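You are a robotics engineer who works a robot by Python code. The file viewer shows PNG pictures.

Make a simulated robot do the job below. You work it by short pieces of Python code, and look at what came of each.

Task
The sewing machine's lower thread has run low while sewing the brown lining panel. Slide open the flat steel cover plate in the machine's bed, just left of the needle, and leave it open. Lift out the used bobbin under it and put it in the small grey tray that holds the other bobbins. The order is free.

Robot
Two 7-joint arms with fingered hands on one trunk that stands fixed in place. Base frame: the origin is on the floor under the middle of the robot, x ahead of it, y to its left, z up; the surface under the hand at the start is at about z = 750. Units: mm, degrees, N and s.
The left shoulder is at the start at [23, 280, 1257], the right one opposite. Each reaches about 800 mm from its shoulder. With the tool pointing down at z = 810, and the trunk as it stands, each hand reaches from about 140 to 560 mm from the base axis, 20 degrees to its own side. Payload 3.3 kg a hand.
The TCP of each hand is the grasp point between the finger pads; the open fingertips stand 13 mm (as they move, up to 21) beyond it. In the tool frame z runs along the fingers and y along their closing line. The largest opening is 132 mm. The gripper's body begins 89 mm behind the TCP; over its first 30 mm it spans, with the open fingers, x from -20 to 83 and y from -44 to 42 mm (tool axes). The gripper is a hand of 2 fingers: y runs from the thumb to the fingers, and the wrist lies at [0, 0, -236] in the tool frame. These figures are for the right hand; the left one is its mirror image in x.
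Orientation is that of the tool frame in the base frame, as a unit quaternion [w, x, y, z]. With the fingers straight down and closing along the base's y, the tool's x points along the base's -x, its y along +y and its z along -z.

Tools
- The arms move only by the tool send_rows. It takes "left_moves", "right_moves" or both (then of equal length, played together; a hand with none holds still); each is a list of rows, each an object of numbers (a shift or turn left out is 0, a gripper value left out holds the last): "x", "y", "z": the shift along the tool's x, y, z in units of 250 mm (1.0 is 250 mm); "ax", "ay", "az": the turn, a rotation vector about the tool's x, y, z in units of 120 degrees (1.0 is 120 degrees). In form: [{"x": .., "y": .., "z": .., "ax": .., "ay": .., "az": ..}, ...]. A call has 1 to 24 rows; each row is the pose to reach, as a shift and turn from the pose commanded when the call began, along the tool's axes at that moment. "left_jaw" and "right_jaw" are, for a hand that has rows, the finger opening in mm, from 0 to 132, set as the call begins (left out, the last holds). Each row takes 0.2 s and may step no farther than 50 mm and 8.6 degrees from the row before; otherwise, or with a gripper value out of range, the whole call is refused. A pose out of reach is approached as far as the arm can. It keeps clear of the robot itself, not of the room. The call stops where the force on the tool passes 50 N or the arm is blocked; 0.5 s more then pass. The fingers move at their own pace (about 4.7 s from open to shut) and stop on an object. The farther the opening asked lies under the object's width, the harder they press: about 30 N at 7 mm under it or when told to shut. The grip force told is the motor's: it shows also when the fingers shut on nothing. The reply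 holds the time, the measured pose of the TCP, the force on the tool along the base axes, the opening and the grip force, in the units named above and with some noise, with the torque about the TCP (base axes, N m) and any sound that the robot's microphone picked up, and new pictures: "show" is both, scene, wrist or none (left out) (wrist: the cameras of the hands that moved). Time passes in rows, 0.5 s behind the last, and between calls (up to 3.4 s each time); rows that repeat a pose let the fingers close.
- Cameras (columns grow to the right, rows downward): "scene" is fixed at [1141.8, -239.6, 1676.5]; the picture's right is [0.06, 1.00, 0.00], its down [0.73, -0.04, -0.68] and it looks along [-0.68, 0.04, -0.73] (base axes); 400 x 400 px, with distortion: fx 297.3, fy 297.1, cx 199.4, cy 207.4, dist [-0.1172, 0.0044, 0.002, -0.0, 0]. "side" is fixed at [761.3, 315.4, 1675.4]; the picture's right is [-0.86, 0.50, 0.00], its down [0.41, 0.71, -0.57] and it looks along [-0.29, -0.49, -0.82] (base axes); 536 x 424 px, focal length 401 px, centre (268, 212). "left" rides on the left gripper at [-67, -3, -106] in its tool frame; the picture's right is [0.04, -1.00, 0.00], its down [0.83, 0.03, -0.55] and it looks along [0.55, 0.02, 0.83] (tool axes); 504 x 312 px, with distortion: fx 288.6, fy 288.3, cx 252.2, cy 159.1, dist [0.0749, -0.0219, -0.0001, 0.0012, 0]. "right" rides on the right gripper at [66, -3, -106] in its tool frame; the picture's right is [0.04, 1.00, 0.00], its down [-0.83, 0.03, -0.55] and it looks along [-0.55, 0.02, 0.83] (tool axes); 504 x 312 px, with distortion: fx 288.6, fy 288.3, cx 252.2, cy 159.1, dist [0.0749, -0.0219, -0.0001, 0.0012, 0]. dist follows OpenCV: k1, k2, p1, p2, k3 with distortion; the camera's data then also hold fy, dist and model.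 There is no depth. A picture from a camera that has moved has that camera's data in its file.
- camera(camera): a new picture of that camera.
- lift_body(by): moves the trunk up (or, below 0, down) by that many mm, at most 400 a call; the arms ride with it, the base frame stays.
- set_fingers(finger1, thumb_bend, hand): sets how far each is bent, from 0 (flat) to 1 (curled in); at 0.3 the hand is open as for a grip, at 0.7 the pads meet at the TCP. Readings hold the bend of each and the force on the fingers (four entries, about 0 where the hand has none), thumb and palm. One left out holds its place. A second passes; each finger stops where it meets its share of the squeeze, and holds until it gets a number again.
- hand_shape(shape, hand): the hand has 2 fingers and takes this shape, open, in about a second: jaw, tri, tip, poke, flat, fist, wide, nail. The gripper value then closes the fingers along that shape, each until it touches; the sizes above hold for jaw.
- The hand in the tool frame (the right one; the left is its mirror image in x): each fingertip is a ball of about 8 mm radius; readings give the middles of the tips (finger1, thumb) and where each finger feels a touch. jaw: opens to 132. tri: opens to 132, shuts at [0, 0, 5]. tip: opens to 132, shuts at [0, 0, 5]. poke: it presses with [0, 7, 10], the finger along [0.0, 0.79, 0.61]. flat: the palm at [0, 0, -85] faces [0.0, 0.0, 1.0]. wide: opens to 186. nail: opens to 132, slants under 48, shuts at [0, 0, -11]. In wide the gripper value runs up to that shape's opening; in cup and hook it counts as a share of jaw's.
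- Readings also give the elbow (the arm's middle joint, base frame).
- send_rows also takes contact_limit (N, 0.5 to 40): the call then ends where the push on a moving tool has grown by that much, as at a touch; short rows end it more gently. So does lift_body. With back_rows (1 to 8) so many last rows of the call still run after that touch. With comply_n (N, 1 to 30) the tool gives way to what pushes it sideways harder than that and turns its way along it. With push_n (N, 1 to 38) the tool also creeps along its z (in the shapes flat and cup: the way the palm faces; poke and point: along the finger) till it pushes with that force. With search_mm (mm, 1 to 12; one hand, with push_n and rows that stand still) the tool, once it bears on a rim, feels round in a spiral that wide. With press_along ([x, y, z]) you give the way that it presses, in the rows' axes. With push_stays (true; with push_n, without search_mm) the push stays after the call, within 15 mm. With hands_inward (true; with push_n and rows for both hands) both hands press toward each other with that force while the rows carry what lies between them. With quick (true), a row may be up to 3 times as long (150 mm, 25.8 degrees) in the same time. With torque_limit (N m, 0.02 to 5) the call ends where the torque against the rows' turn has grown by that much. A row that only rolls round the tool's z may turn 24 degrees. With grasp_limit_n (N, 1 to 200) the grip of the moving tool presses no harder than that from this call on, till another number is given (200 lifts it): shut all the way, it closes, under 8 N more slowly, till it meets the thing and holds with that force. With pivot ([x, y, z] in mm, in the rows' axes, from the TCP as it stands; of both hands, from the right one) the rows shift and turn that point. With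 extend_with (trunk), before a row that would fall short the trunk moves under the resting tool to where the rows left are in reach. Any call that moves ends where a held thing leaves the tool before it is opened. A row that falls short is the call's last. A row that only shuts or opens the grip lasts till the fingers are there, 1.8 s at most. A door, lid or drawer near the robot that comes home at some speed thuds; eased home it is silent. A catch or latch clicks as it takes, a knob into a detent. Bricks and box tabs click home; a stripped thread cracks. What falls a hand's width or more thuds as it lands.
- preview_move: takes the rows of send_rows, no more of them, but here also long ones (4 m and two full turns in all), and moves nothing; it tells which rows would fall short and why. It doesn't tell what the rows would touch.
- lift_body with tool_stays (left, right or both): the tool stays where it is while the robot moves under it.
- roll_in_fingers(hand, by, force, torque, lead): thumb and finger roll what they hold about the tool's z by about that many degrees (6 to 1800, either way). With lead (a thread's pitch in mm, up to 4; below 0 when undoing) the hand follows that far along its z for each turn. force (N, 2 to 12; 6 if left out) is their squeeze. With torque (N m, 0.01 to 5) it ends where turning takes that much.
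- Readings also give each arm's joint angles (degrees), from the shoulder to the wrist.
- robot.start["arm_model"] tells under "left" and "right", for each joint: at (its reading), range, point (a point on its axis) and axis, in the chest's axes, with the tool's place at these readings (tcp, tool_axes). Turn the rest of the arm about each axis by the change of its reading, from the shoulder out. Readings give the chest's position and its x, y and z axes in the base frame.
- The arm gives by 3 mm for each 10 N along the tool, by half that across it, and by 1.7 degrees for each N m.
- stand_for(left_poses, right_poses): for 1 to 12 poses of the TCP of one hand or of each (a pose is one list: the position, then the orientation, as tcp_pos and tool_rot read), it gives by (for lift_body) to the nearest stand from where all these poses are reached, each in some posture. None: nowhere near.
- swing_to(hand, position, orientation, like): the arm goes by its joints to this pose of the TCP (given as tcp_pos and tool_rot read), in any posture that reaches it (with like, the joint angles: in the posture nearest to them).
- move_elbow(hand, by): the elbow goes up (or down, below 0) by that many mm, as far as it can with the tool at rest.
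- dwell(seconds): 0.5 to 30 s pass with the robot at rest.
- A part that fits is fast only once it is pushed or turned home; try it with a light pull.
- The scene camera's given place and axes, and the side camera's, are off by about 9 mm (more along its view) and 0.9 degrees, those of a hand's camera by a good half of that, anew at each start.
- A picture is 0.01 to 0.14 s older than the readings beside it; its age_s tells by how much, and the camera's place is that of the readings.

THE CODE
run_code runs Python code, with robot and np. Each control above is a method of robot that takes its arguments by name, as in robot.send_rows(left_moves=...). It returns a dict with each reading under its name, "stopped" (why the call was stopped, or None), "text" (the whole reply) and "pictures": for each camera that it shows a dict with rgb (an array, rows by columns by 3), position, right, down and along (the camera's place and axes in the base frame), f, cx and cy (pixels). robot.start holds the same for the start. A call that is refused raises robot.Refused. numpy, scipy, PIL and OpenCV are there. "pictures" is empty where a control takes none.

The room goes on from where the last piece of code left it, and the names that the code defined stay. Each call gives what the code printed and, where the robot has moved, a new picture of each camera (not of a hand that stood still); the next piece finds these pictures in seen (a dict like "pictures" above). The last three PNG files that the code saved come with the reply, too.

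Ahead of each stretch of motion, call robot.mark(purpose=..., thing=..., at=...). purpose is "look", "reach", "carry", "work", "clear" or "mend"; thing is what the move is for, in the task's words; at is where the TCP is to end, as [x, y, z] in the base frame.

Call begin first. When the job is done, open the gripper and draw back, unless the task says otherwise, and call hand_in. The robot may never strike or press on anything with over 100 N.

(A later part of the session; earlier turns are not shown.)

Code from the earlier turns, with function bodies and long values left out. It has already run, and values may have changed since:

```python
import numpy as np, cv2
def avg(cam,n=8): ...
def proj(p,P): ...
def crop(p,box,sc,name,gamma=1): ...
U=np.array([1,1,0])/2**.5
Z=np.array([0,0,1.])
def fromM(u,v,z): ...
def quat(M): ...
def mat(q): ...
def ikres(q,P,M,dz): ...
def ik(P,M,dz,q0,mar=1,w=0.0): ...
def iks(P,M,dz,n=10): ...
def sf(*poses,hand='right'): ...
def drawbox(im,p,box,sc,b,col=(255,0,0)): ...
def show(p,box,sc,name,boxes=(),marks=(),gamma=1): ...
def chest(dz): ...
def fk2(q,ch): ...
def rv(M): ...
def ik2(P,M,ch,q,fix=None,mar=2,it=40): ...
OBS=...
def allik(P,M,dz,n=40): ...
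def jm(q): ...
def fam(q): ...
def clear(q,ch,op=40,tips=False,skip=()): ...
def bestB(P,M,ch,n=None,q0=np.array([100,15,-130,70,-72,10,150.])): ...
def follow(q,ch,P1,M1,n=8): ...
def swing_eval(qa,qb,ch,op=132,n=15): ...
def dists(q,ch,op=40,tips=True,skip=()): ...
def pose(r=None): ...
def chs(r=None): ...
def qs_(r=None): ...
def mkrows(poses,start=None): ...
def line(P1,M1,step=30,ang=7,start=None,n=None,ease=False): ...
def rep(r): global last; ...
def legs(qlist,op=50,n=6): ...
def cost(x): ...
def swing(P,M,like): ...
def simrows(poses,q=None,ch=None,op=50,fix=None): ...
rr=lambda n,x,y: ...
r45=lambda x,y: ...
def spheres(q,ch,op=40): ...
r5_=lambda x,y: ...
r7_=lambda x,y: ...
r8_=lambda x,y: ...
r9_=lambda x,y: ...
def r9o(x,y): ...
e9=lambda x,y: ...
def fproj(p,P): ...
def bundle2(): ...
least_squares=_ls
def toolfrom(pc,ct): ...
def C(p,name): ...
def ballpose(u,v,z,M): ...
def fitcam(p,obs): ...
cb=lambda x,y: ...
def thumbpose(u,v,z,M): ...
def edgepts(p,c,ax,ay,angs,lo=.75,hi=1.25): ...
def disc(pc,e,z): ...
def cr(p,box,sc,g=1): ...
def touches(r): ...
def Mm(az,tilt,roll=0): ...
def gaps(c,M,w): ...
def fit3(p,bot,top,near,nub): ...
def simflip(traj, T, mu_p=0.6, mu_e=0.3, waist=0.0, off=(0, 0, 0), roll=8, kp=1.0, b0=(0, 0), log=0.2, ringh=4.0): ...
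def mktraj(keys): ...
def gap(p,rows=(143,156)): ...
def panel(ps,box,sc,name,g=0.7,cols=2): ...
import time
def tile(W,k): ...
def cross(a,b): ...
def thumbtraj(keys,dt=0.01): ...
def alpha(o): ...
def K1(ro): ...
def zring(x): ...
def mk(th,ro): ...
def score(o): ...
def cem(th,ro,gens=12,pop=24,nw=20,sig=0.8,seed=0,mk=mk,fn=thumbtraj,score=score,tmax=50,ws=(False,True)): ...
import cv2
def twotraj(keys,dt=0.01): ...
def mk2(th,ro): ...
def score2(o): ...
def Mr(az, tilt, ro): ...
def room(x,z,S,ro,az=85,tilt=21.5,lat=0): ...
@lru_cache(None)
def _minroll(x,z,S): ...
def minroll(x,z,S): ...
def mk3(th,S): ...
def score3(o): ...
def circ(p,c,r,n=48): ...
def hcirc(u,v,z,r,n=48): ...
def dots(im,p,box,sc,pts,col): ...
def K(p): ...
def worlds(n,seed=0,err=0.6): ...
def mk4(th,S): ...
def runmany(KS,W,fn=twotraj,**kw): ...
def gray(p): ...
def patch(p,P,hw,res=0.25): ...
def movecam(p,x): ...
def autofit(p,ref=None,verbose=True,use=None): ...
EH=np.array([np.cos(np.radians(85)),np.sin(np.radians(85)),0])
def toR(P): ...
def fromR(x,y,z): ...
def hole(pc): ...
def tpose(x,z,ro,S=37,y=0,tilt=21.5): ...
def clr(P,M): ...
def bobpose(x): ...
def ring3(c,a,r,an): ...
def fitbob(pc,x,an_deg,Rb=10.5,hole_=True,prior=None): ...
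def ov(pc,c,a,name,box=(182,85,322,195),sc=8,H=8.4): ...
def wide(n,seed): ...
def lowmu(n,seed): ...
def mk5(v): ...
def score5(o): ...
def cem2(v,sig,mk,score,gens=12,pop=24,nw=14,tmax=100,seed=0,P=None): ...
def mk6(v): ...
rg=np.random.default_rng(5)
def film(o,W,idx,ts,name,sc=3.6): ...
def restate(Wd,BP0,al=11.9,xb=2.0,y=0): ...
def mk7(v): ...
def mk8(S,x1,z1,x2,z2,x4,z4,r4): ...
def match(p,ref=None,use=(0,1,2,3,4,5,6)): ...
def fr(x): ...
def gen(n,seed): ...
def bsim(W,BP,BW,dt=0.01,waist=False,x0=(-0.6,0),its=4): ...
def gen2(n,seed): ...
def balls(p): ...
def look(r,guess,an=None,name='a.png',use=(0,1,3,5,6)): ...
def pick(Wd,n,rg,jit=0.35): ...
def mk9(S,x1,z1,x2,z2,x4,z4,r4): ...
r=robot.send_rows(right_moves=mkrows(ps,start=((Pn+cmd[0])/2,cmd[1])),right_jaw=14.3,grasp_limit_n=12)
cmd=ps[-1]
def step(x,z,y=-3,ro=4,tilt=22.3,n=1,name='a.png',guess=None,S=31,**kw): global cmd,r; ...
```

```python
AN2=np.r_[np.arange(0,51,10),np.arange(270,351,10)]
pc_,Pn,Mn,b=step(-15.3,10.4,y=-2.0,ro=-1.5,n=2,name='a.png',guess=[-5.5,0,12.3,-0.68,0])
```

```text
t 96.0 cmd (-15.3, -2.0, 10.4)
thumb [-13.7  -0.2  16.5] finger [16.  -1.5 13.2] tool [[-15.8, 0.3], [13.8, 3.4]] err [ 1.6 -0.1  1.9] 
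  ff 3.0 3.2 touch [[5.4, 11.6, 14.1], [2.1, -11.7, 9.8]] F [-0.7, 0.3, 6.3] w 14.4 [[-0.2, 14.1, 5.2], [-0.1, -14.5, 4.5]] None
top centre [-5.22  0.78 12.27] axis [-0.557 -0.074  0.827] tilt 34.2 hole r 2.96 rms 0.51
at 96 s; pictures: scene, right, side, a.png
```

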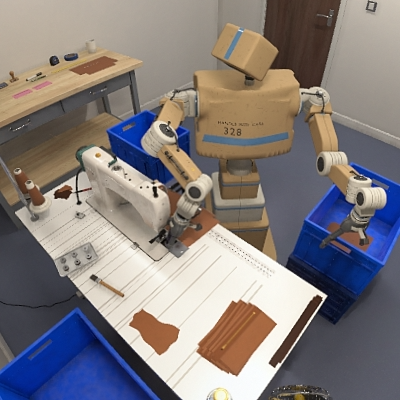

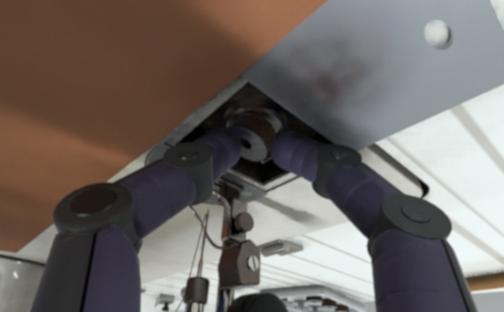

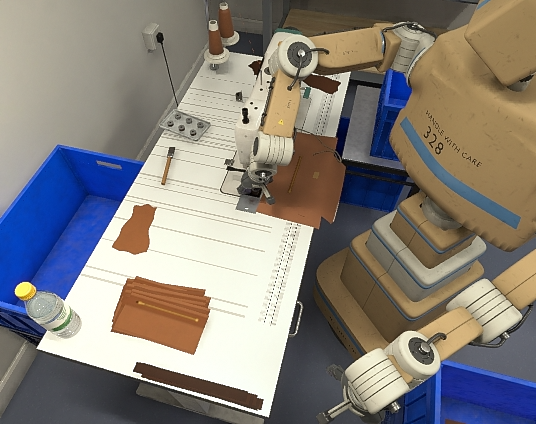

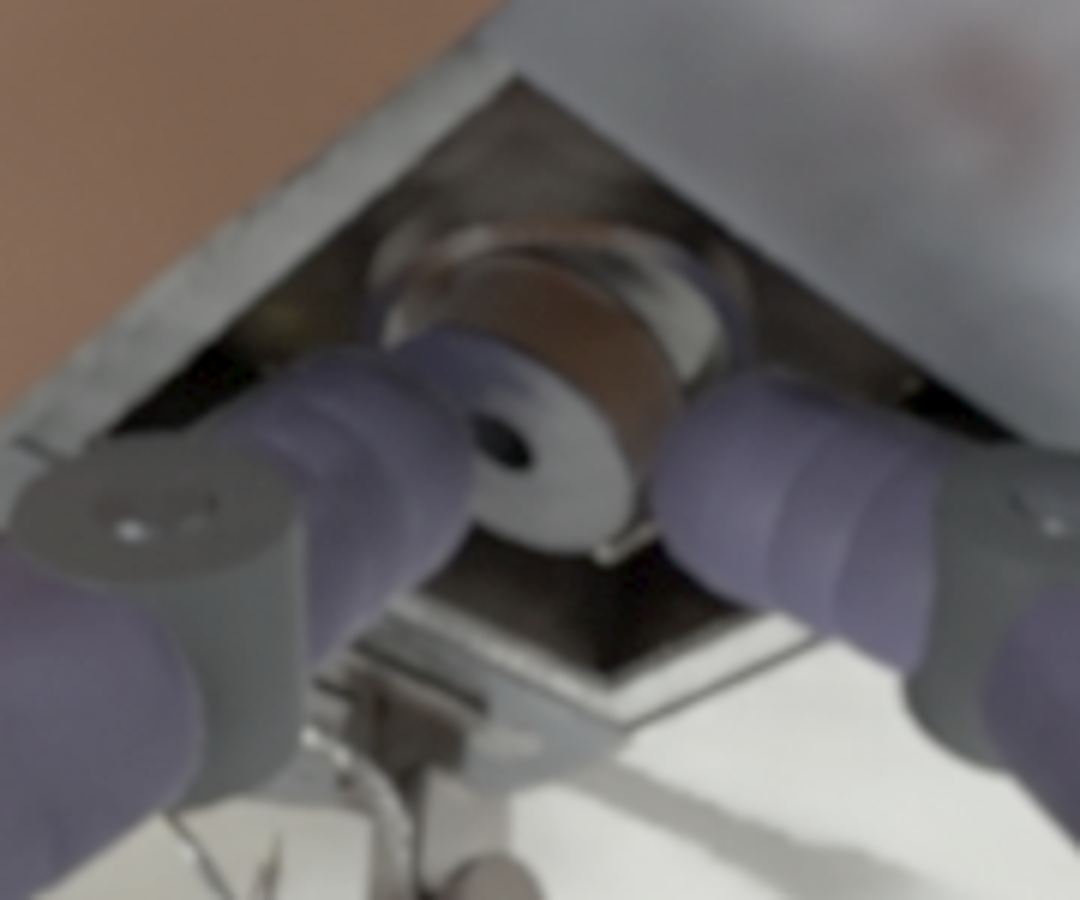

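```python
src_NO=True
def gen3(n,seed):
    W=worlds(n,seed,err=0.4); r=np.random.default_rng(seed+999); lu=lambda a,b:np.exp(r.uniform(np.log(a),np.log(b),n))
    W.update(mup=lu(0.4,1.3),mue=lu(0.12,0.7),imp=lu(3,300),k0=lu(0.6,3),ke=lu(4,30),hr=r.uniform(3.7,4.5,n),muw=r.uniform(.4,1,n),kx=lu(0.5,1.5),kz=lu(0.8,1.6),rb=r.uniform(7.9,8.4,n),nx=r.uniform(-1,0.5,n),nl=r.uniform(8,10,n),kn=np.where(r.random(n)<.5,0,6.),rp=np.where(r.random(n)<.5,0,r.uniform(0,2,n)),re=np.where(r.random(n)<.7,0,r.uniform(0,2,n)))
    W['off'][:,2]+=1.3+np.maximum(W['nl']-8.5,0)*0.5; return W
Kp=[(0,-9,15.8,30.5,4),(0.2,-9,14,30.5,4),(0.5,-9,14,30.5,4),(0.7,-10.5,13.8,30.5,4),(1.1,-10.5,13.8,30.5,4),(1.3,-11.7,13.3,30.5,4),(1.7,-11.7,13.3,30.5,4),(1.9,-12.9,13,31,4),(2.3,-12.9,13,31,4),(2.5,-14,12.6,31,4),(2.9,-14,12.6,31,4),(3.3,-14.6,11.6,31,1.5),(3.6,-14.6,11.6,31,1.5),(4,-15.3,10.4,31,-1.5),(4.4,-15.3,10.4,31,-1.5)]
obs_t=[108,168,228,288,358,438]; obs_a=np.array([1.7,10.3,18.9,34,35,32]); obs_x=np.array([.7,-.9,-2.65,-4.9,-5.1,-4.5])
P4={}
for w_ in(False,True):
    W=gen3(1800 if not w_ else 900,33+w_); t0=time.time(); o=runmany([Kp],W,waist=w_,x0=(1.25,0))[:,0]; al=alpha(o); tx=o[...,0]+o[...,3]*W['H']
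    e=(((al[obs_t].T-obs_a)/[5,5,5,5,3,3])**2).sum(1)+(((tx[obs_t].T-obs_x)/0.9)**2).sum(1); ii=np.argsort(e)[:80 if not w_ else 40]
    W['st']=o[-1]; P4[w_]={k:v[ii] for k,v in W.items()}; print(w_,time.time()-t0,{k:np.percentile(W[k][ii],[15,50,85]).round(2).tolist() for k in('mup','mue','imp','k0','nx','nl','hr','rp','kx')})
    for i in ii[:40:4]: print(e[i].round(1),np.round([W[k][i] for k in('mup','mue','imp','k0','nl')],2),al[obs_t,i].round(),tx[obs_t,i].round(1),o[-1,i,[6,7,8,10,11,13]].round(1))
```

```text
False 36.51356101036072 {'mup': [0.53, 0.81, 1.09], 'mue': [0.27, 0.37, 0.61], 'imp': [31.66, 84.99, 221.73], 'k0': [0.74, 1.51, 2.34], 'nx': [-0.86, -0.56, -0.15], 'nl': [8.76, 9.28, 9.73], 'hr': [3.97, 4.25, 4.39], 'rp': [0.0, 0.2, 1.41], 'kx': [0.57, 0.89, 1.27]}
2.7 [  0.85   0.43 231.96   0.82   9.16] [ 4. 13. 22. 30. 33. 32.] [ 0.7 -1.  -2.7 -4.4 -5.  -4.9] [  2.5   0.9 -16.   14.1  15.7  12.8]
4.1 [ 0.51  0.32 61.94  1.88  9.39] [ 5. 14. 22. 29. 34. 34.] [ 0.6 -0.9 -2.6 -4.1 -5.2 -5.1] [  3.5   0.9 -16.4  14.1  16.1  13.2]
4.3 [ 0.97  0.32 85.97  0.67  9.18] [ 4. 12. 20. 28. 33. 32.] [ 0.8 -0.7 -2.2 -3.8 -4.9 -4.8] [  1.7   0.6 -15.9  13.9  15.6  13.3]
4.4 [  0.86   0.63 298.63   1.18   9.66] [ 2. 11. 20. 28. 34. 34.] [ 0.9 -0.5 -2.2 -3.8 -5.1 -5.1] [  2.2   0.3 -15.2  14.2  16.1  13.2]
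4.6 [ 0.62  0.4  82.94  0.8   9.26] [ 5. 14. 22. 29. 32. 31.] [ 0.5 -1.  -2.6 -4.2 -4.7 -4.5] [  1.8   0.5 -15.9  14.   16.   13.4]
4.8 [ 0.43  0.26 25.83  2.19  9.51] [ 4. 13. 21. 28. 33. 34.] [ 0.7 -0.9 -2.4 -3.8 -4.8 -4.9] [  2.7   0.4 -16.3  13.6  16.2  13. ]
4.9 [ 0.81  0.4  55.29  1.68  9.69] [ 3. 12. 21. 28. 32. 33.] [ 0.9 -0.6 -2.2 -3.8 -4.6 -4.7] [  1.8   0.2 -15.5  14.1  16.2  13.7]
5.3 [  1.24   0.52 265.19   0.76   8.86] [ 7. 15. 23. 30. 34. 34.] [ 0.2 -1.2 -2.8 -4.4 -5.1 -5.2] [  2.1   0.  -14.2  14.6  16.2  12.7]
5.4 [  1.2    0.69 246.79   2.19   9.09] [ 7. 14. 22. 29. 33. 33.] [ 0.1 -1.3 -2.8 -4.3 -5.3 -5.3] [  3.    0.7 -14.8  15.2  16.   12.9]
5.7 [ 1.03  0.26 60.42  1.36  9.23] [ 3. 12. 20. 27. 31. 30.] [ 0.8 -0.8 -2.3 -3.9 -4.8 -4.6] [  2.9   0.6 -15.   15.1  16.3  13.1]
True 28.164077520370483 {'mup': [0.46, 0.69, 1.05], 'mue': [0.17, 0.33, 0.58], 'imp': [12.89, 22.96, 108.12], 'k0': [0.93, 1.42, 2.31], 'nx': [-0.84, -0.4, 0.27], 'nl': [8.42, 9.02, 9.75], 'hr': [3.78, 4.02, 4.32], 'rp': [0.0, 0.0, 1.27], 'kx': [0.64, 0.99, 1.36]}
3.1 [ 1.05  0.15 17.02  2.64  9.46] [ 3. 12. 21. 38. 33. 32.] [ 0.8 -0.8 -2.3 -4.2 -4.3 -4.7] [  2.6   0.5 -15.9  14.7  16.5  13.5]
5.5 [  0.45   0.6  177.95   1.07   8.53] [ 6. 15. 23. 29. 33. 33.] [ 0.3 -1.3 -3.  -4.2 -5.  -5.1] [  2.3   0.  -15.6  13.4  17.1  12.5]
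7.1 [ 0.91  0.33 24.25  0.94  9.42] [ 6. 13. 21. 28. 33. 33.] [ 0.9 -0.6 -2.  -3.4 -4.5 -4.5] [  1.9   0.4 -15.7  13.5  16.3  12.9]
8.0 [ 0.52  0.42 24.66  0.88  9.82] [ 8. 15. 22. 28. 32. 32.] [ 0.2 -1.2 -2.5 -3.7 -4.6 -4.6] [  2.1   0.6 -16.2  13.5  16.   13.3]
8.3 [ 1.01  0.12 13.61  0.97  9.36] [ 2. 10. 17. 38. 33. 31.] [ 1.  -0.3 -1.6 -3.5 -3.7 -4.1] [  2.1   0.5 -15.6  14.   16.6  12.8]
9.8 [ 1.29  0.5  19.66  0.94  8.43] [ 6. 12. 19. 26. 31. 31.] [ 0.3 -0.8 -2.1 -3.4 -4.5 -4.6] [  2.6   0.6 -15.8  13.5  16.1  12. ]
11.2 [ 0.81  0.14 22.94  1.74  8.64] [ 6. 12. 18. 25. 30. 29.] [ 0.1 -1.  -2.3 -3.6 -4.6 -4.7] [  3.1   0.3 -15.6  14.4  16.4  12.1]
11.6 [  0.62   0.65 238.06   2.49   8.47] [ 7. 16. 25. 30. 33. 36.] [ 0.  -1.6 -3.3 -4.3 -5.  -5.8] [  2.4   0.  -15.6  14.3  16.5  12.5]
12.5 [ 0.45  0.4  30.81  2.9   8.1 ] [ 9. 17. 24. 29. 30. 32.] [-0.3 -1.6 -3.  -4.  -4.3 -4.6] [  2.9   0.5 -16.2  14.   16.6  12.1]
12.7 [ 0.85  0.58 14.69  1.16  8.25] [ 5. 13. 20. 26. 29. 29.] [ 0.6 -0.8 -2.1 -3.3 -4.1 -4.1] [  3.    1.  -16.1  13.3  16.   12. ]
at 96 s; pictures: none, as the robot has not moved
```

```python
def pick(Wd,n,rg,jit=0.3):
    i=rg.integers(0,len(Wd['m']),n); W={k:v[i].copy() for k,v in Wd.items()}; W['off']=W['off']+rg.normal(0,jit,(n,3)); return W
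def mkA(S,x,z,ro):
    f_=0.4; return [(0,-15.3,10.4,31,-1.5),(0.3,-15.3-(S-31)/2+f_*(x+15.3+(S-31)/2),10.4+f_*(z-10.4),S,-1.5+f_*(ro+1.5)),(0.75,x,z,S,ro),(1.3,x,z,S,ro)]
cand=[(S,x,z,ro) for S in(31,34) for x in(-17.5,-19,-20.5) for z in(10,11.5) for ro in(1,5)]
res=[]
for w_,n in((False,50),(True,30)):
    W=pick(P4[w_],n,rg); o=runmany([mkA(*c) for c in cand],W,waist=w_); al=alpha(o[-1]); res+=[np.percentile(al,[10,50,90],axis=1).T,np.median(o[-1][...,[6,7,8,10,11,13]],axis=1)]
for c,x in zip(cand,np.hstack(res)): print(c,x.round(1))
```

```text
(31, -17.5, 10, 1) [ 32.4  34.1  56.9   3.    1.6 -17.7  12.9  15.2  13.3  32.6  44.3  55.1   1.9   0.  -18.1  12.5  14.   12.7]
(31, -17.5, 10, 5) [ 34.2  37.6  58.3   2.7   1.4 -17.8  12.9  14.7  14.8  35.9  41.4  56.4   2.3   0.6 -18.3  12.5  13.8  14.6]
(31, -17.5, 11.5, 1) [ 33.3  36.6  40.9   2.1   1.5 -17.9  13.6  14.9  14.1  34.   39.4  50.2   1.6   0.6 -18.1  13.5  13.9  13.8]
(31, -17.5, 11.5, 5) [ 37.4  41.   44.1   1.6   1.  -17.9  13.5  14.3  16.2  38.5  41.3  47.6   1.3   0.4 -18.4  13.3  13.7  15.9]
(31, -19, 10, 1) [ 32.4  34.9  57.2   3.2   2.5 -19.4  12.1  14.7  13.4  33.   49.3  56.2   1.4   0.  -19.4  12.2  12.6  12.4]
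(31, -19, 10, 5) [ 35.1  39.3  50.3   3.    2.2 -19.4  12.2  14.1  15.2  36.8  49.2  59.1   1.6   0.2 -19.4  12.1  12.3  14.4]
(31, -19, 11.5, 1) [ 34.3  38.   44.7   2.3   2.3 -19.3  13.1  14.3  14.5  35.2  46.1  53.7   1.    0.2 -19.5  13.3  12.6  13.8]
(31, -19, 11.5, 5) [ 38.8  42.5  46.8   1.9   1.9 -19.3  13.1  13.6  16.6  39.5  46.   55.2   1.    0.4 -19.6  13.2  12.4  16. ]
(31, -20.5, 10, 1) [ 32.6  35.9  58.6   3.8   3.5 -19.9  12.1  14.4  13.6  34.4  52.   59.    1.    0.  -20.1  12.4  11.5  12.4]
(31, -20.5, 10, 5) [ 35.9  40.5  59.8   3.5   3.1 -19.9  12.   13.5  15.5  38.1  53.8  60.4   0.9   0.2 -20.1  12.3  11.2  14.4]
(31, -20.5, 11.5, 1) [ 35.5  39.3  46.3   3.1   3.1 -20.3  13.2  13.7  14.8  37.3  52.3  57.1   0.2   0.1 -20.5  13.2  11.4  13.7]
(31, -20.5, 11.5, 5) [ 40.7  44.4  51.7   2.6   2.6 -20.3  13.2  13.   17.   41.4  52.5  63.7   0.8   0.4 -20.5  13.1  11.2  16.1]
(34, -17.5, 10, 1) [ 32.5  46.7  52.5   0.1   0.  -17.9  11.9  16.4  12.9  44.   46.9  57.8   0.2   0.  -18.   11.9  16.5  12.7]
(34, -17.5, 10, 5) [ 39.9  49.8  53.8   0.1   0.  -17.9  11.9  16.1  14.5  42.8  49.6  55.    0.2   0.  -18.   11.9  16.2  14.3]
(34, -17.5, 11.5, 1) [ 32.8  42.9  49.7   0.1   0.  -17.8  13.2  16.2  13.7  37.4  43.6  50.1   0.1   0.  -17.8  13.2  16.3  13.7]
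(34, -17.5, 11.5, 5) [ 36.3  43.3  51.9   0.    0.  -17.9  13.1  16.1  16.   35.   42.5  51.7   0.1   0.  -17.8  13.1  16.2  15.8]
(34, -19, 10, 1) [ 31.2  43.4  48.6   0.1   0.1 -19.3  11.9  15.7  13.1  42.4  48.2  51.4   0.3   0.  -19.3  11.8  15.1  13. ]
(34, -19, 10, 5) [ 34.2  48.   53.6   0.1   0.  -19.2  11.9  14.9  14.7  44.4  50.7  54.8   0.1   0.  -19.3  11.7  14.8  14.3]
(34, -19, 11.5, 1) [ 32.4  40.9  50.6   0.2   0.2 -19.3  13.1  15.2  13.8  39.3  46.6  50.8   0.1   0.  -19.2  13.   14.9  13.8]
(34, -19, 11.5, 5) [ 37.5  45.3  54.    0.1   0.1 -19.3  13.1  14.9  16.1  39.3  46.8  56.6   0.    0.  -19.2  13.   14.7  15.8]
(34, -20.5, 10, 1) [ 31.2  37.8  52.2   0.4   0.4 -19.7  12.   14.6  13.2  43.   49.5  51.    0.    0.  -19.9  12.   13.4  12.6]
(34, -20.5, 10, 5) [ 33.6  40.3  54.7   1.3   1.1 -19.7  12.   14.1  14.9  44.1  50.9  54.7   0.    0.  -19.9  12.   13.3  14.4]
(34, -20.5, 11.5, 1) [ 32.5  37.6  53.3   1.2   1.2 -20.3  13.2  14.5  14.1  35.3  47.8  52.3   0.    0.  -20.3  13.   13.4  13.6]
(34, -20.5, 11.5, 5) [ 38.   42.4  57.5   0.8   0.8 -20.3  13.2  14.   16.3  39.8  49.1  58.5   0.    0.  -20.3  13.   13.2  15.8]
at 96 s; pictures: none, as the robot has not moved
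```

```python
def mkB(v,S):
    p=np.array(v[:9]).reshape(3,3).copy(); p[:,2]=np.clip(p[:,2],-4,9); p[:,1]=np.maximum(p[:,1],7.5)
    KK=[(0,-15.3,10.4,31,-1.5)]+[(0.3+0.4*i,x,z,S,ro) for i,(x,z,ro) in enumerate(p)]
    t,x,z,_,r=KK[-1]; S2=17; x2=x+(S-S2)/2+v[9]; z2=v[10]; r2=np.clip(v[11],-4,9)
    KK+=[(t+0.5,x,z,S,r),(t+1.5,x2,z2,S2,r2),(t+1.8,x2,z2,S2,r2),(t+2.3,x2,z2+14,S2,r2),(t+2.4,x2,z2+14,S2,r2)]
    return KK
VB={}
for S_ in(34,37):
    v=[-16.8,10,2,-17.3,9,4,-17.6,8.5,5,-1,10.5,6]
    VB[S_]=cem2(v,np.array([.6,.7,1.5]*3+[1,1,2]),lambda v:mkB(v,S_),score5,tmax=45,seed=S_,P=P4,nw=16); print(S_,VB[S_].round(1).tolist())
```

```text
0 [1.3  1.37 0.97 0.99] 14
1 [1.36 1.43 0.99 0.96] 27
2 [1.38 1.44 1.   0.98] 40
3 [1.4  1.43 1.   0.99] 53
34 [-15.9, 9.3, 0.7, -17.1, 9.9, 6.6, -18.7, 7.4, 5.1, -1.6, 9.2, 5.1]
0 [1.14 1.31 0.9  0.89] 13
1 [1.22 1.36 0.97 0.86] 24
2 [1.24 1.37 0.96 0.93] 34
3 [1.29 1.4  0.99 0.96] 46
37 [-14.7, 9.3, -0.8, -16.8, 8.0, 4.3, -19.2, 8.3, 5.3, -3.0, 8.8, 6.3]
at 96 s; pictures: none, as the robot has not moved
```

```python
ps=[tpose(x,z,ro,S=34,y=-2,tilt=22.3) for x,z,ro in[(-16.4,10,1),(-17,9.9,3.5)]]
r=robot.send_rows(right_moves=mkrows(ps,start=cmd),right_jaw=17.5); cmd=ps[-1]; rep(r)
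pc_,Pn,Mn,b=look(r,[-6,0,13,-0.8,0],AN2)
```

```text
t 97.9 stopped None tcp [ 435.9 -335.6  753.7] M [-17.5   9.5 753.7] az 83.4 tilt 22.6 yz 3.9
  F [0.2, 0.2, -0.4] T [-0.01, -0.03, 0.01] w 16.2 gf 0.1 ff [0.1, 0.0, 0.0, 0.0, 0.3, 0.0] tips [[0.0, 17.0, 4.8], [0.2, -17.9, 5.9]]
  q [ 103.8   18.  -129.2   86.7  -74.9    1.5  162.3] chest [17.2, -0.1, 1110.6] [0.9982, 0.0001, -0.06] clear (5, 'wrist', 'h3') fkerr [-3.   1.1  2.5]
thumb [-18.   -0.7  12.4] finger [17.6 -1.4 13.1] tool [[-18.3, 1.8], [17.2, 3.7]] err [ 0.2  0.1 -0.2] 
  ff 0.1 0.3 touch None F [0.2, 0.2, -0.4] w 16.2 [[0.0, 17.0, 4.8], [0.2, -17.9, 5.9]] None
top centre [-6.99 12.85 22.2 ] axis [-0.668 -0.189  0.72 ] tilt 43.9 hole r 3.03 rms 1.24
at 98 s; pictures: scene, right, side, a.png
```

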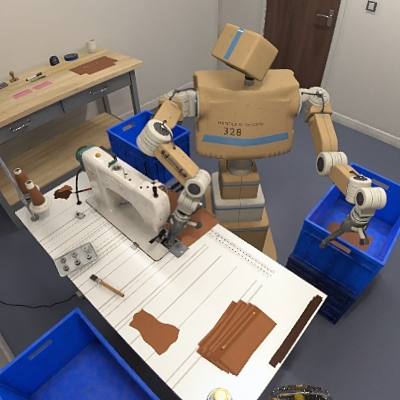

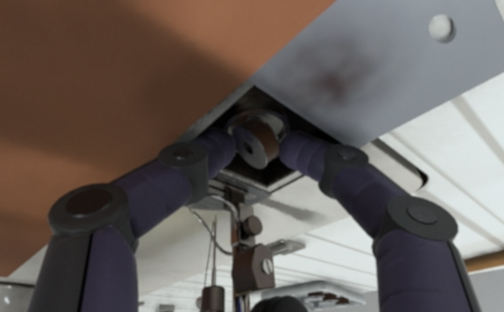

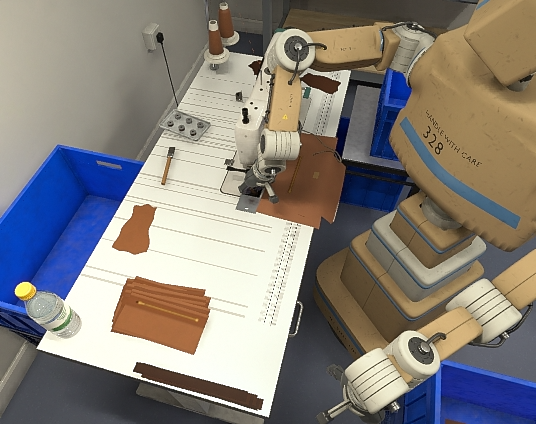

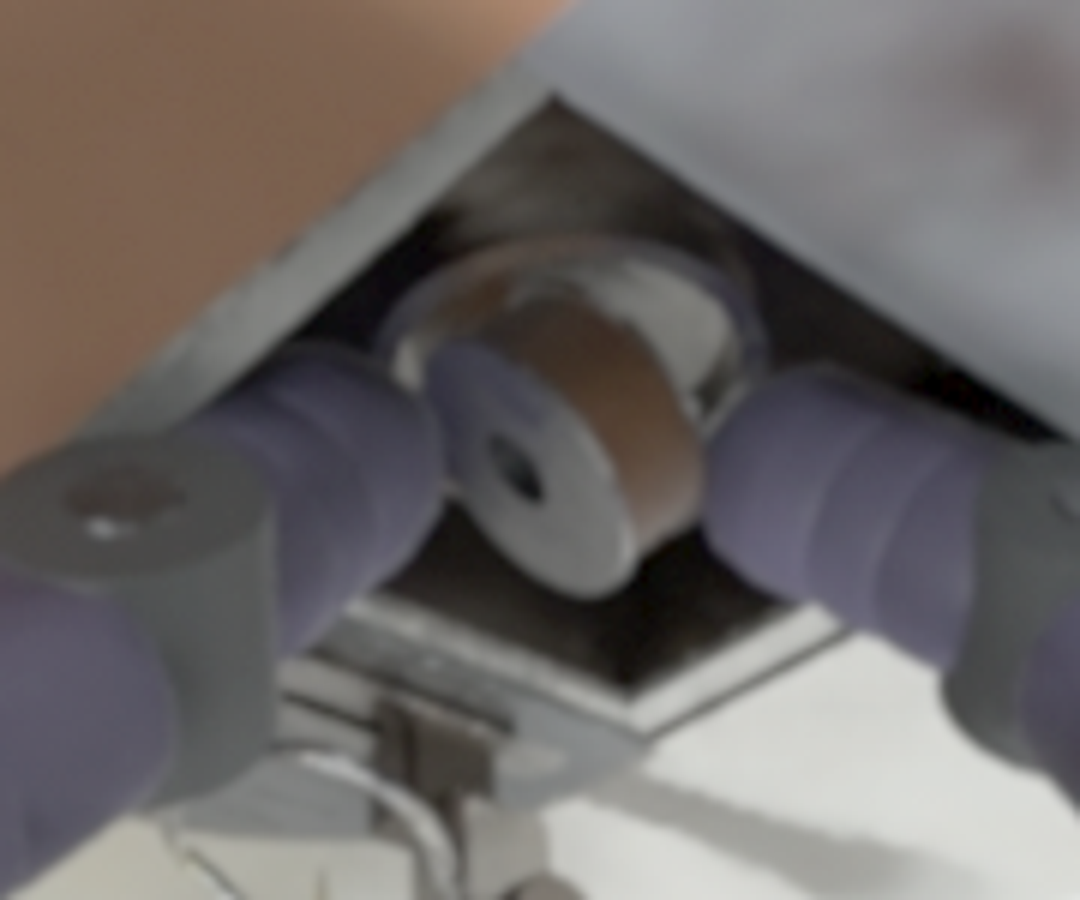

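```python
def fitpts(pc,top,holec,bot,x0):
    cv=lambda L:np.array([((x+.5)/6-.5+162,(y+.5)/6-.5+70) for x,y in L]); top,bot,hc=cv(top),cv(bot),cv([holec]); an=np.linspace(0,2*np.pi,720)
    def res(y):
        c,a=bobpose(y); out=[]
        for e,cc in((top,c),(bot,c-a*8.4)):
            uv=proj(pc,ring3(cc,a,10.5,an[::6]))
            for q in e: out.append(cv2.pointPolygonTest(uv.astype('f4'),(float(q[0]),float(q[1])),True))
        out+=list((proj(pc,fromR(*c)[None])-hc).ravel()); out.append((c[2]-8.4*a[2]-10.5*np.hypot(a[0],a[1]))*2); return out
    s_=least_squares(res,x0,diff_step=1e-3,x_scale=[1,1,1,.1,.1]); c,a=bobpose(s_.x); print(c.round(2),a.round(3),np.degrees(np.arccos(a[2])).round(1),np.std(s_.fun).round(2)); return c,a
cB,aB=fitpts(pc_,[(430,375),(462,345),(540,385),(600,450),(635,545),(585,598),(500,555),(452,470)],(518,468),[(640,345),(685,420),(702,480)],[-4,0.5,13,-0.78,0.05])
ov(pc_,cB,aB,'a.png')
d_=-Z+aB*aB[2]; d_/=np.linalg.norm(d_); print('foot',(cB-8.4*aB+10.5*d_).round(1),'far bottom',(cB-8.4*aB-10.5*d_).round(1),'low top',(cB+10.5*d_).round(1))
```

```text
[-3.71  0.5  12.98] [-0.759  0.051  0.65 ] 49.5 1.01
foot [-4.1  0.5 -0.5] far bottom [ 9.5 -0.4 15.5] low top [-10.5   0.9   5. ]
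at 98 s; pictures: a.png
```

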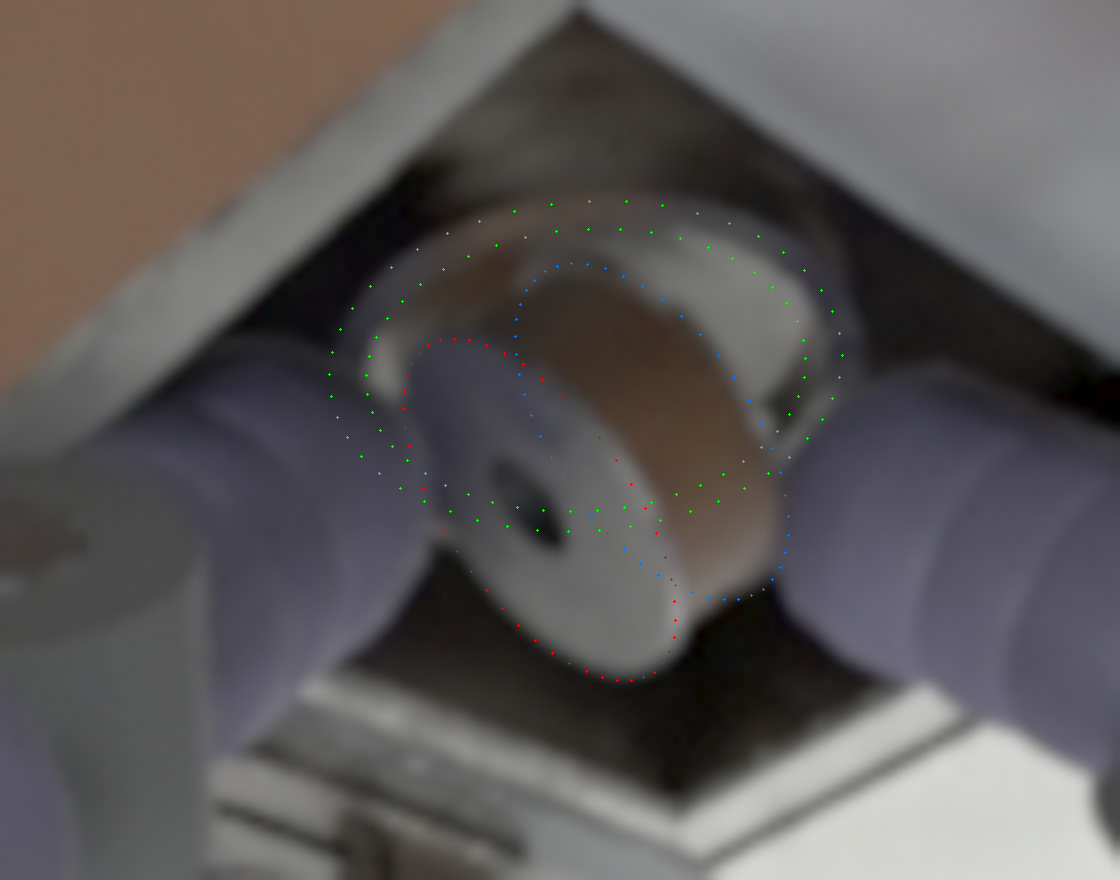

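```python
def mkC(rate,dx,dz,dro,T=0.6):
    ts=np.arange(0,2.61,0.05); KK=[]
    for t in ts:
        S=max(35.3-rate*max(t-0.2,0),17); f_=np.clip((t-0.3)/T,0,1); lift=14*np.clip((t-2)/0.5,0,1)
        KK.append((t,-0.15+dx*f_-S/2,9.9+dz*f_+lift+(35.3-S)/2*np.sin(np.radians(3.7+dro*f_)),S,3.7+dro*f_))
    return KK
BP0=twotraj(mkC(20,0,0,0))[0][0]
def setst(Wd):
    W={k:v.copy() for k,v in Wd.items()}; n=len(W['m']); a=np.array([-0.766,0.04,0.641]); c=np.array([2.6,0.6,8.05])+W['H'][:,None]*a
    W['st']=np.c_[c,np.tile(a,(n,1)),np.zeros((n,2)),(BP0[None]+W['off'][:,None]).reshape(n,6)]; return W
cand=[(rate,dx,dz,dro) for rate in(12,28) for dx in(0,-2) for dz in(0,1.5,3) for dro in(0,4)]
res=[]
for w_,n in((False,50),(True,25)):
    W=setst(pick(P4[w_],n,rg)); o=runmany([mkC(*c) for c in cand],W,waist=w_); sc,ok,F=score5(o); mid=(o[-1,...,8:11]+o[-1,...,11:14])/2
    res+=[ok.mean(1),np.percentile(F,80,axis=1),np.median((mid-o[-1,...,:3])[...,2],axis=1),np.percentile(np.linalg.norm(mid-o[-1,...,:3],axis=-1),90,axis=1)]
for c,x in zip(cand,np.array(res).T): print(c,x.round(2))
```

```text
(12, 0, 0, 0) [1.   6.44 2.3  3.18 1.   6.52 2.26 2.81]
(12, 0, 0, 4) [1.   6.45 3.45 4.3  1.   6.61 3.5  4.18]
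(12, 0, 1.5, 0) [1.   6.45 3.72 4.32 1.   6.7  3.61 4.27]
(12, 0, 1.5, 4) [1.   6.57 4.99 5.6  1.   6.7  4.78 5.49]
(12, 0, 3, 0) [1.   6.61 5.12 5.74 1.   6.71 5.   5.69]
(12, 0, 3, 4) [1.   6.67 6.36 6.96 1.   6.7  6.27 6.97]
(12, -2, 0, 0) [1.   6.45 2.14 2.75 1.   6.51 2.12 2.94]
(12, -2, 0, 4) [1.   6.44 3.46 3.97 1.   6.55 3.27 4.17]
(12, -2, 1.5, 0) [1.   6.45 3.61 4.11 1.   6.68 3.47 4.27]
(12, -2, 1.5, 4) [1.   6.57 4.94 5.43 1.   6.68 4.78 5.49]
(12, -2, 3, 0) [1.   6.6  5.07 5.6  1.   6.71 4.9  5.63]
(12, -2, 3, 4) [1.   6.66 6.28 6.96 1.   6.71 6.16 6.91]
(28, 0, 0, 0) [1.   6.45 2.35 2.93 1.   7.02 2.18 2.83]
(28, 0, 0, 4) [1.   6.48 3.17 3.76 1.   7.2  2.92 3.55]
(28, 0, 1.5, 0) [1.   6.71 3.25 3.96 1.   7.34 2.97 3.67]
(28, 0, 1.5, 4) [1.   7.03 3.97 4.78 1.   7.31 3.73 4.24]
(28, 0, 3, 0) [1.   7.07 3.94 5.01 1.   7.35 3.63 4.29]
(28, 0, 3, 4) [1.   7.1  4.62 5.76 1.   7.31 4.22 4.93]
(28, -2, 0, 0) [1.   6.45 2.39 2.96 1.   6.9  2.15 2.99]
(28, -2, 0, 4) [1.   6.45 3.08 3.6  1.   7.02 2.86 3.57]
(28, -2, 1.5, 0) [1.   6.69 3.15 3.84 1.   7.32 2.97 3.61]
(28, -2, 1.5, 4) [1.   6.79 3.87 4.68 1.   7.29 3.59 4.18]
(28, -2, 3, 0) [1.   7.06 3.98 4.89 1.   7.35 3.61 4.28]
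(28, -2, 3, 4) [1.   7.1  4.57 5.51 1.   7.31 4.15 4.94]
at 98 s; pictures: none, as the robot has not moved
```

```python
tg=tpose(-17.7,11.2,3.7,S=34,y=-1.6,tilt=22.3)
robot.mark(purpose='reach',thing='used bobbin',at=[float(x) for x in tg[0].round()])
r=robot.send_rows(right_moves=mkrows([tg],start=cmd)); cmd=tg; rep(r)
_=look(r,None,name='a.png')
tg=tpose(-17.7,11.6,3.7,S=34,y=-1.6,tilt=22.3)
r=robot.send_rows(right_moves=mkrows([tg]*7,start=cmd),right_jaw=0,grasp_limit_n=6); cmd=tg; rep(r); touches(r)
pp=avg('right',5); crop(pp,(162,70,342,220),6,'b.png',0.6)
```

```text
t 98.4 stopped None tcp [ 436.  -336.5  753.9] M [-18.    8.8 753.9] az 83.5 tilt 22.6 yz 3.9
  F [1.0, 0.1, 0.2] T [-0.03, -0.01, 0.0] w 16.2 gf 0.0 ff [0.0, 0.0, 0.0, 0.0, 0.0, 0.1] tips [[0.0, 17.0, 4.8], [0.2, -17.9, 5.9]]
  q [ 103.9   18.1 -129.1   86.9  -75.1    1.6  162.3] chest [17.3, -0.1, 1110.6] [0.9982, 0.0, -0.06] clear (5, 'wrist', 'h3') fkerr [-4.   1.7  3.1]
thumb [-18.1  -1.1  12.9] finger [17.3 -1.6 14.1] tool [[-18.1, 2.1], [17.3, 3.6]] err [ 0.6 -0.6 -0.7] 
  ff 0.0 0.0 touch None F [1.0, 0.1, 0.2] w 16.2 [[0.0, 17.0, 4.8], [0.2, -17.9, 5.9]] None
t 100.4 stopped None tcp [ 435.6 -336.5  754.3] M [-18.3   9.1 754.3] az 83.5 tilt 22.6 yz 3.7
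  F [-2.7, 0.6, 0.4] T [-0.01, 0.03, 0.01] w 8.2 gf 6.2 ff [3.6, 0.1, 0.0, 0.0, 6.3, 0.1] tips [[-0.8, 9.1, 4.5], [-0.5, -12.8, 4.7]]
  q [ 103.9   18.1 -129.1   86.7  -75.1    1.8  162.2] chest [16.9, -0.1, 1110.6] [0.9982, 0.0, -0.0597] clear (4, 'wrist', 'h3') fkerr [-3.8  1.6  3. ]
  touch [[0.3, 3.2, 4.1], [1.6, -9.3, 8.4]] balls [array([-14.2,   0.4, 751. ]), array([-28.1,  17.3, 749.3])]
  touch M [array([-17.1,   5.7, 750.6]), array([-25.2,  14.7, 745.3])]
at 100 s; pictures: scene, right, side, a.png, b.png
```

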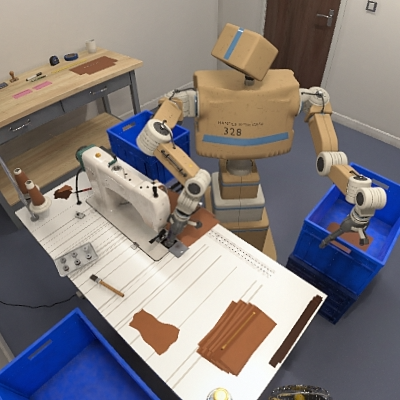

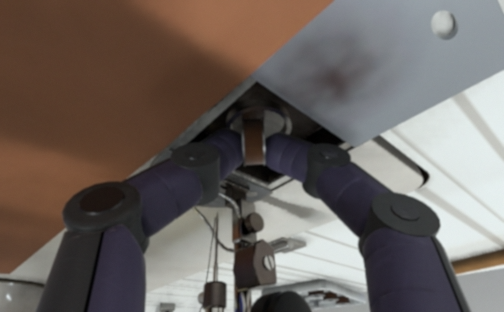

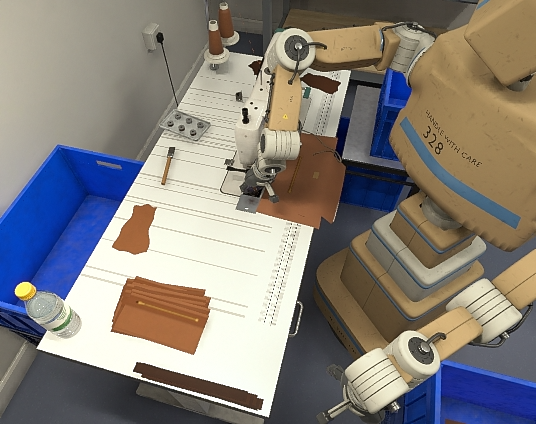

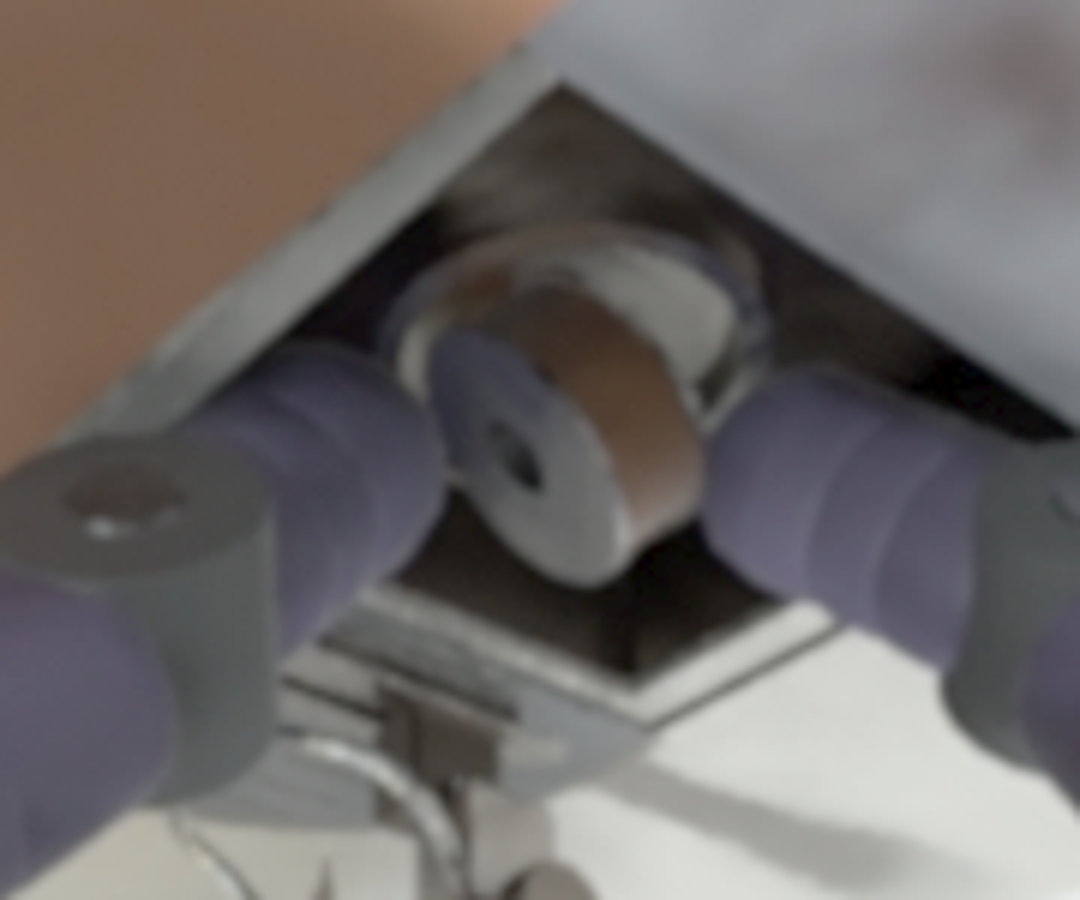

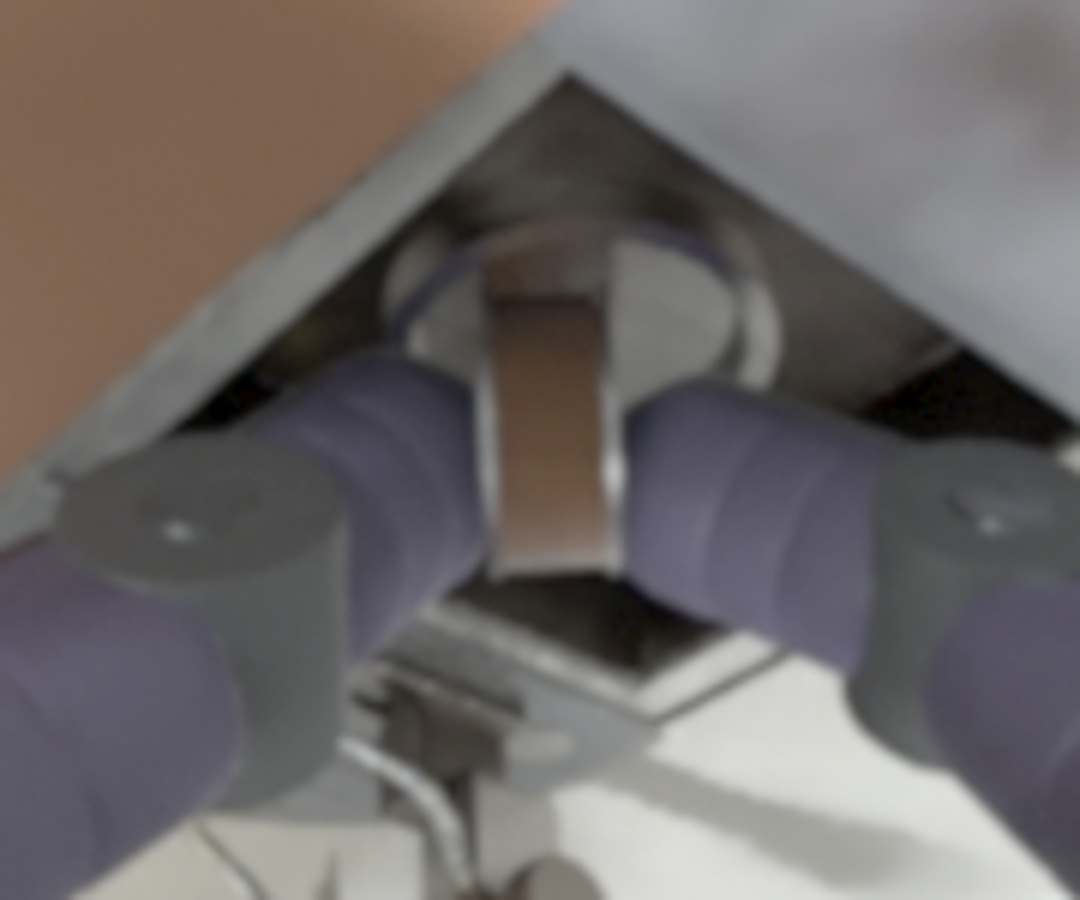

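```python
print(OBS)
ch=chs(); print(ch)
Pt=fromM(-209,-260,775); qt=np.array([103,53,-145,53,-37,12,54.])
for az in(115,125,140):
  for tl in(15,22,30):
    for ro in(0,8):
        q_,e_=ik2(Pt,Mr(az,tl,ro),ch,qt); print(az,tl,ro,q_.round(),round(float(e_),1),clear(q_,ch,10,False,('table',)))
print(spheres(qs_(),ch,10)[:3] if isinstance(spheres(qs_(),ch,10),list) else [np.shape(x) for x in spheres(qs_(),ch,10)])
print(type(fk2(qs_(),ch)),[np.shape(x) for x in fk2(qs_(),ch)]); print(robot.start['arm_model']['right'])
```

```text
{'guard': [(-68, -45), (28, 70), (890, 1000)], 'arm': [(-490, -115), (-40, 38), (750, 997)], 'pin': [(-192, -184), (-15, -7), (990, 1038)], 'knob': [(-35, -19), (-14, 2), (1000, 1043)], 'winder': [(-292, -250), (-15, 25), (990, 1012)], 'tens': [(-118, -80), (28, 70), (855, 988)], 'lever': [(-35, -19), (-72, 6), (805, 830)], 'table': [(-640, 580), (-350, 200), (700, 753)], 'foot': [(-65, -40), (-15, 20), (752, 825)], 'h0': [(-100, -21), (-28, 26), (825, 855)], 'h1': [(-110, -16), (-33, 29), (855, 878)], 'h2': [(-115, -11), (-35, 31), (878, 905)], 'h3': [(-115, -7), (-38, 32), (905, 935)], 'h4': [(-115, -5), (-38, 32), (935, 1003)]}
(array([  16.9,   -0.1, 1110.6]), array([[ 0.9982,  0.    ,  0.0597],
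       [ 0.    ,  1.    , -0.0002],
       [-0.0597,  0.0002,  0.9982]]))
115 15 0 [  87.   34. -145.    9.  -52.   43.   66.] 20.1 (-19, 'fore', 'pin')
115 15 8 [  95.   44. -142.   28.  -45.   34.   72.] 0.0 (13, 'fore', 'pin')
115 22 0 [  96.   41. -143.   33.  -50.   22.   73.] 0.0 (3, 'fore', 'pin')
115 22 8 [ 102.   51. -138.   48.  -45.   12.   75.] 0.0 (26, 'finger', 'table')
115 30 0 [ 101.   46. -139.   51.  -50.    1.   78.] 0.0 (10, 'fore', 'pin')
115 30 8 [ 104.   55. -137.   61.  -44.   -5.   79.] 0.0 (19, 'j5', 'arm')
125 15 0 [  96.   41. -145.   29.  -47.   33.   62.] 11.0 (7, 'fore', 'pin')
125 15 8 [  96.   46. -144.   29.  -41.   36.   64.] 0.0 (21, 'fore', 'pin')
125 22 0 [ 101.   46. -143.   42.  -46.   18.   65.] 0.0 (20, 'fore', 'pin')
125 22 8 [ 103.   54. -140.   50.  -41.   14.   66.] 0.0 (26, 'finger', 'table')
125 30 0 [ 105.   52. -141.   58.  -44.   -1.   70.] 0.1 (18, 'fore', 'pin')
125 30 8 [ 106.   59. -139.   64.  -38.   -3.   69.] 0.0 (17, 'j5', 'arm')
140 15 0 [  92.   40. -145.   19.  -45.   41.   45.] 3.3 (-3, 'fore', 'pin')
140 15 8 [  93.   46. -145.   24.  -36.   45.   50.] 0.1 (14, 'elbow', 'winder')
140 22 0 [ 104.   51. -145.   48.  -40.   18.   52.] 0.0 (29, 'finger', 'table')
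140 22 8 [ 104.   56. -143.   49.  -34.   22.   52.] 0.1 (26, 'finger', 'table')
140 30 0 [ 108.   58. -145.   63.  -36.    1.   54.] 0.0 (18, 'j5', 'arm')
140 30 8 [ 108.   63. -142.   64.  -30.    5.   53.] 0.1 (17, 'j5', 'arm')
[(array([  88.74239227, -292.70267335, 1117.98486707]), 45, 'upper'), (array([ 145.1649297 , -306.60522511, 1125.02694903]), 45, 'upper'), (array([ 201.58746713, -320.50777687, 1132.069031  ]), 45, 'upper')]
<class 'tuple'> [(8, 3), (3, 3), (7, 3)]
{'at': [-15.78, 126.3, 9.91, 126.85, -60.45, 21.34, 51.17], 'range': [[-66.0, 170.0], [-23.0, 147.0], [-147.0, 147.0], [2.0, 144.0], [-84.0, 84.0], [-115.0, 115.0], [-172.0, 172.0]], 'point': [[15.3, -212.7, 1.2], [15.3, -278.7, 1.2], [29.2, -349.1, 51.1], [89.5, -510.4, 163.9], [247.2, -415.1, 86.0], [268.6, -431.4, 20.5], [269.6, -431.5, -34.5]], 'axis': [[0.0, -1.0, 0.0012], [-0.9633, 0.0003, 0.2684], [0.1589, -0.8053, 0.5712], [0.0474, 0.5841, 0.8103], [0.7185, -0.5834, 0.3785], [0.627, 0.779, 0.0105], [0.0189, -0.0017, -0.9998]], 'slides': [False, False, False, False, False, False, False], 'tcp': [273.0, -431.8, -215.8], 'tool_axes': [[-0.9998, 0.0, -0.0189], [0.0, 1.0, -0.0017], [0.0189, -0.0017, -0.9998]]}
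at 100 s; pictures: none, as the robot has not moved
```

```python
P0_,M0_=cmd; M1_=Mr(85,23,3.7)
ps=[(P0_+Z*dz+EH*dh+U*du,M0_) for dz,dh,du in[(3,0,0),(9,1,0),(18,4,2),(30,8,8)]]
print(simrows(ps,op=10))
robot.mark(purpose='carry',thing='used bobbin',at=[float(x) for x in fromM(-209,-260,772).round()])
r=robot.send_rows(right_moves=mkrows(ps,start=cmd)); cmd=ps[-1]; rep(r); touches(r)
pp=avg('right',5); crop(pp,(142,30,362,230),5,'a.png',0.6); rightL=pp
```

```text
[((-9, 'tip', 'table'), np.float64(0.1), array([ 104.,   18., -129.,   85.,  -75.,    3.,  161.])), ((-3, 'tip', 'table'), np.float64(0.0), array([ 105.,   18., -129.,   86.,  -76.,    3.,  161.])), ((5, 'body', 'h2'), np.float64(0.1), array([ 106.,   17., -128.,   86.,  -77.,    4.,  161.])), ((12, 'body', 'h2'), np.float64(0.0), array([ 107.,   16., -128.,   84.,  -78.,    6.,  161.]))]
t 101.6 stopped None tcp [ 442.2 -322.6  785.9] M [ -3.8  14.3 785.9] az 83.5 tilt 22.7 yz 4.0
  F [0.1, -0.2, -0.7] T [-0.02, 0.01, -0.01] w 8.3 gf 3.0 ff [2.3, 0.1, 0.1, 0.0, 2.3, 0.0] tips [[0.3, 10.8, 4.4], [0.4, -11.9, 3.9]]
  q [ 107.3   16.6 -126.8   86.5  -78.5    5.   161.9] chest [17.3, 0.2, 1110.6] [0.9982, -0.0001, -0.0601] clear (13, 'body', 'h3') fkerr [-3.   1.3  2.5]
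  touch [[-1.8, 4.0, 4.4], [-0.1, -4.4, 5.0]] balls [array([  2.2,   4.9, 782.5]), array([-12.1,  22.5, 781.3])]
  touch M [array([ -3.7,   8.9, 782.8]), array([ -8. ,  16.1, 781. ])]
at 102 s; pictures: scene, right, side, a.png
```

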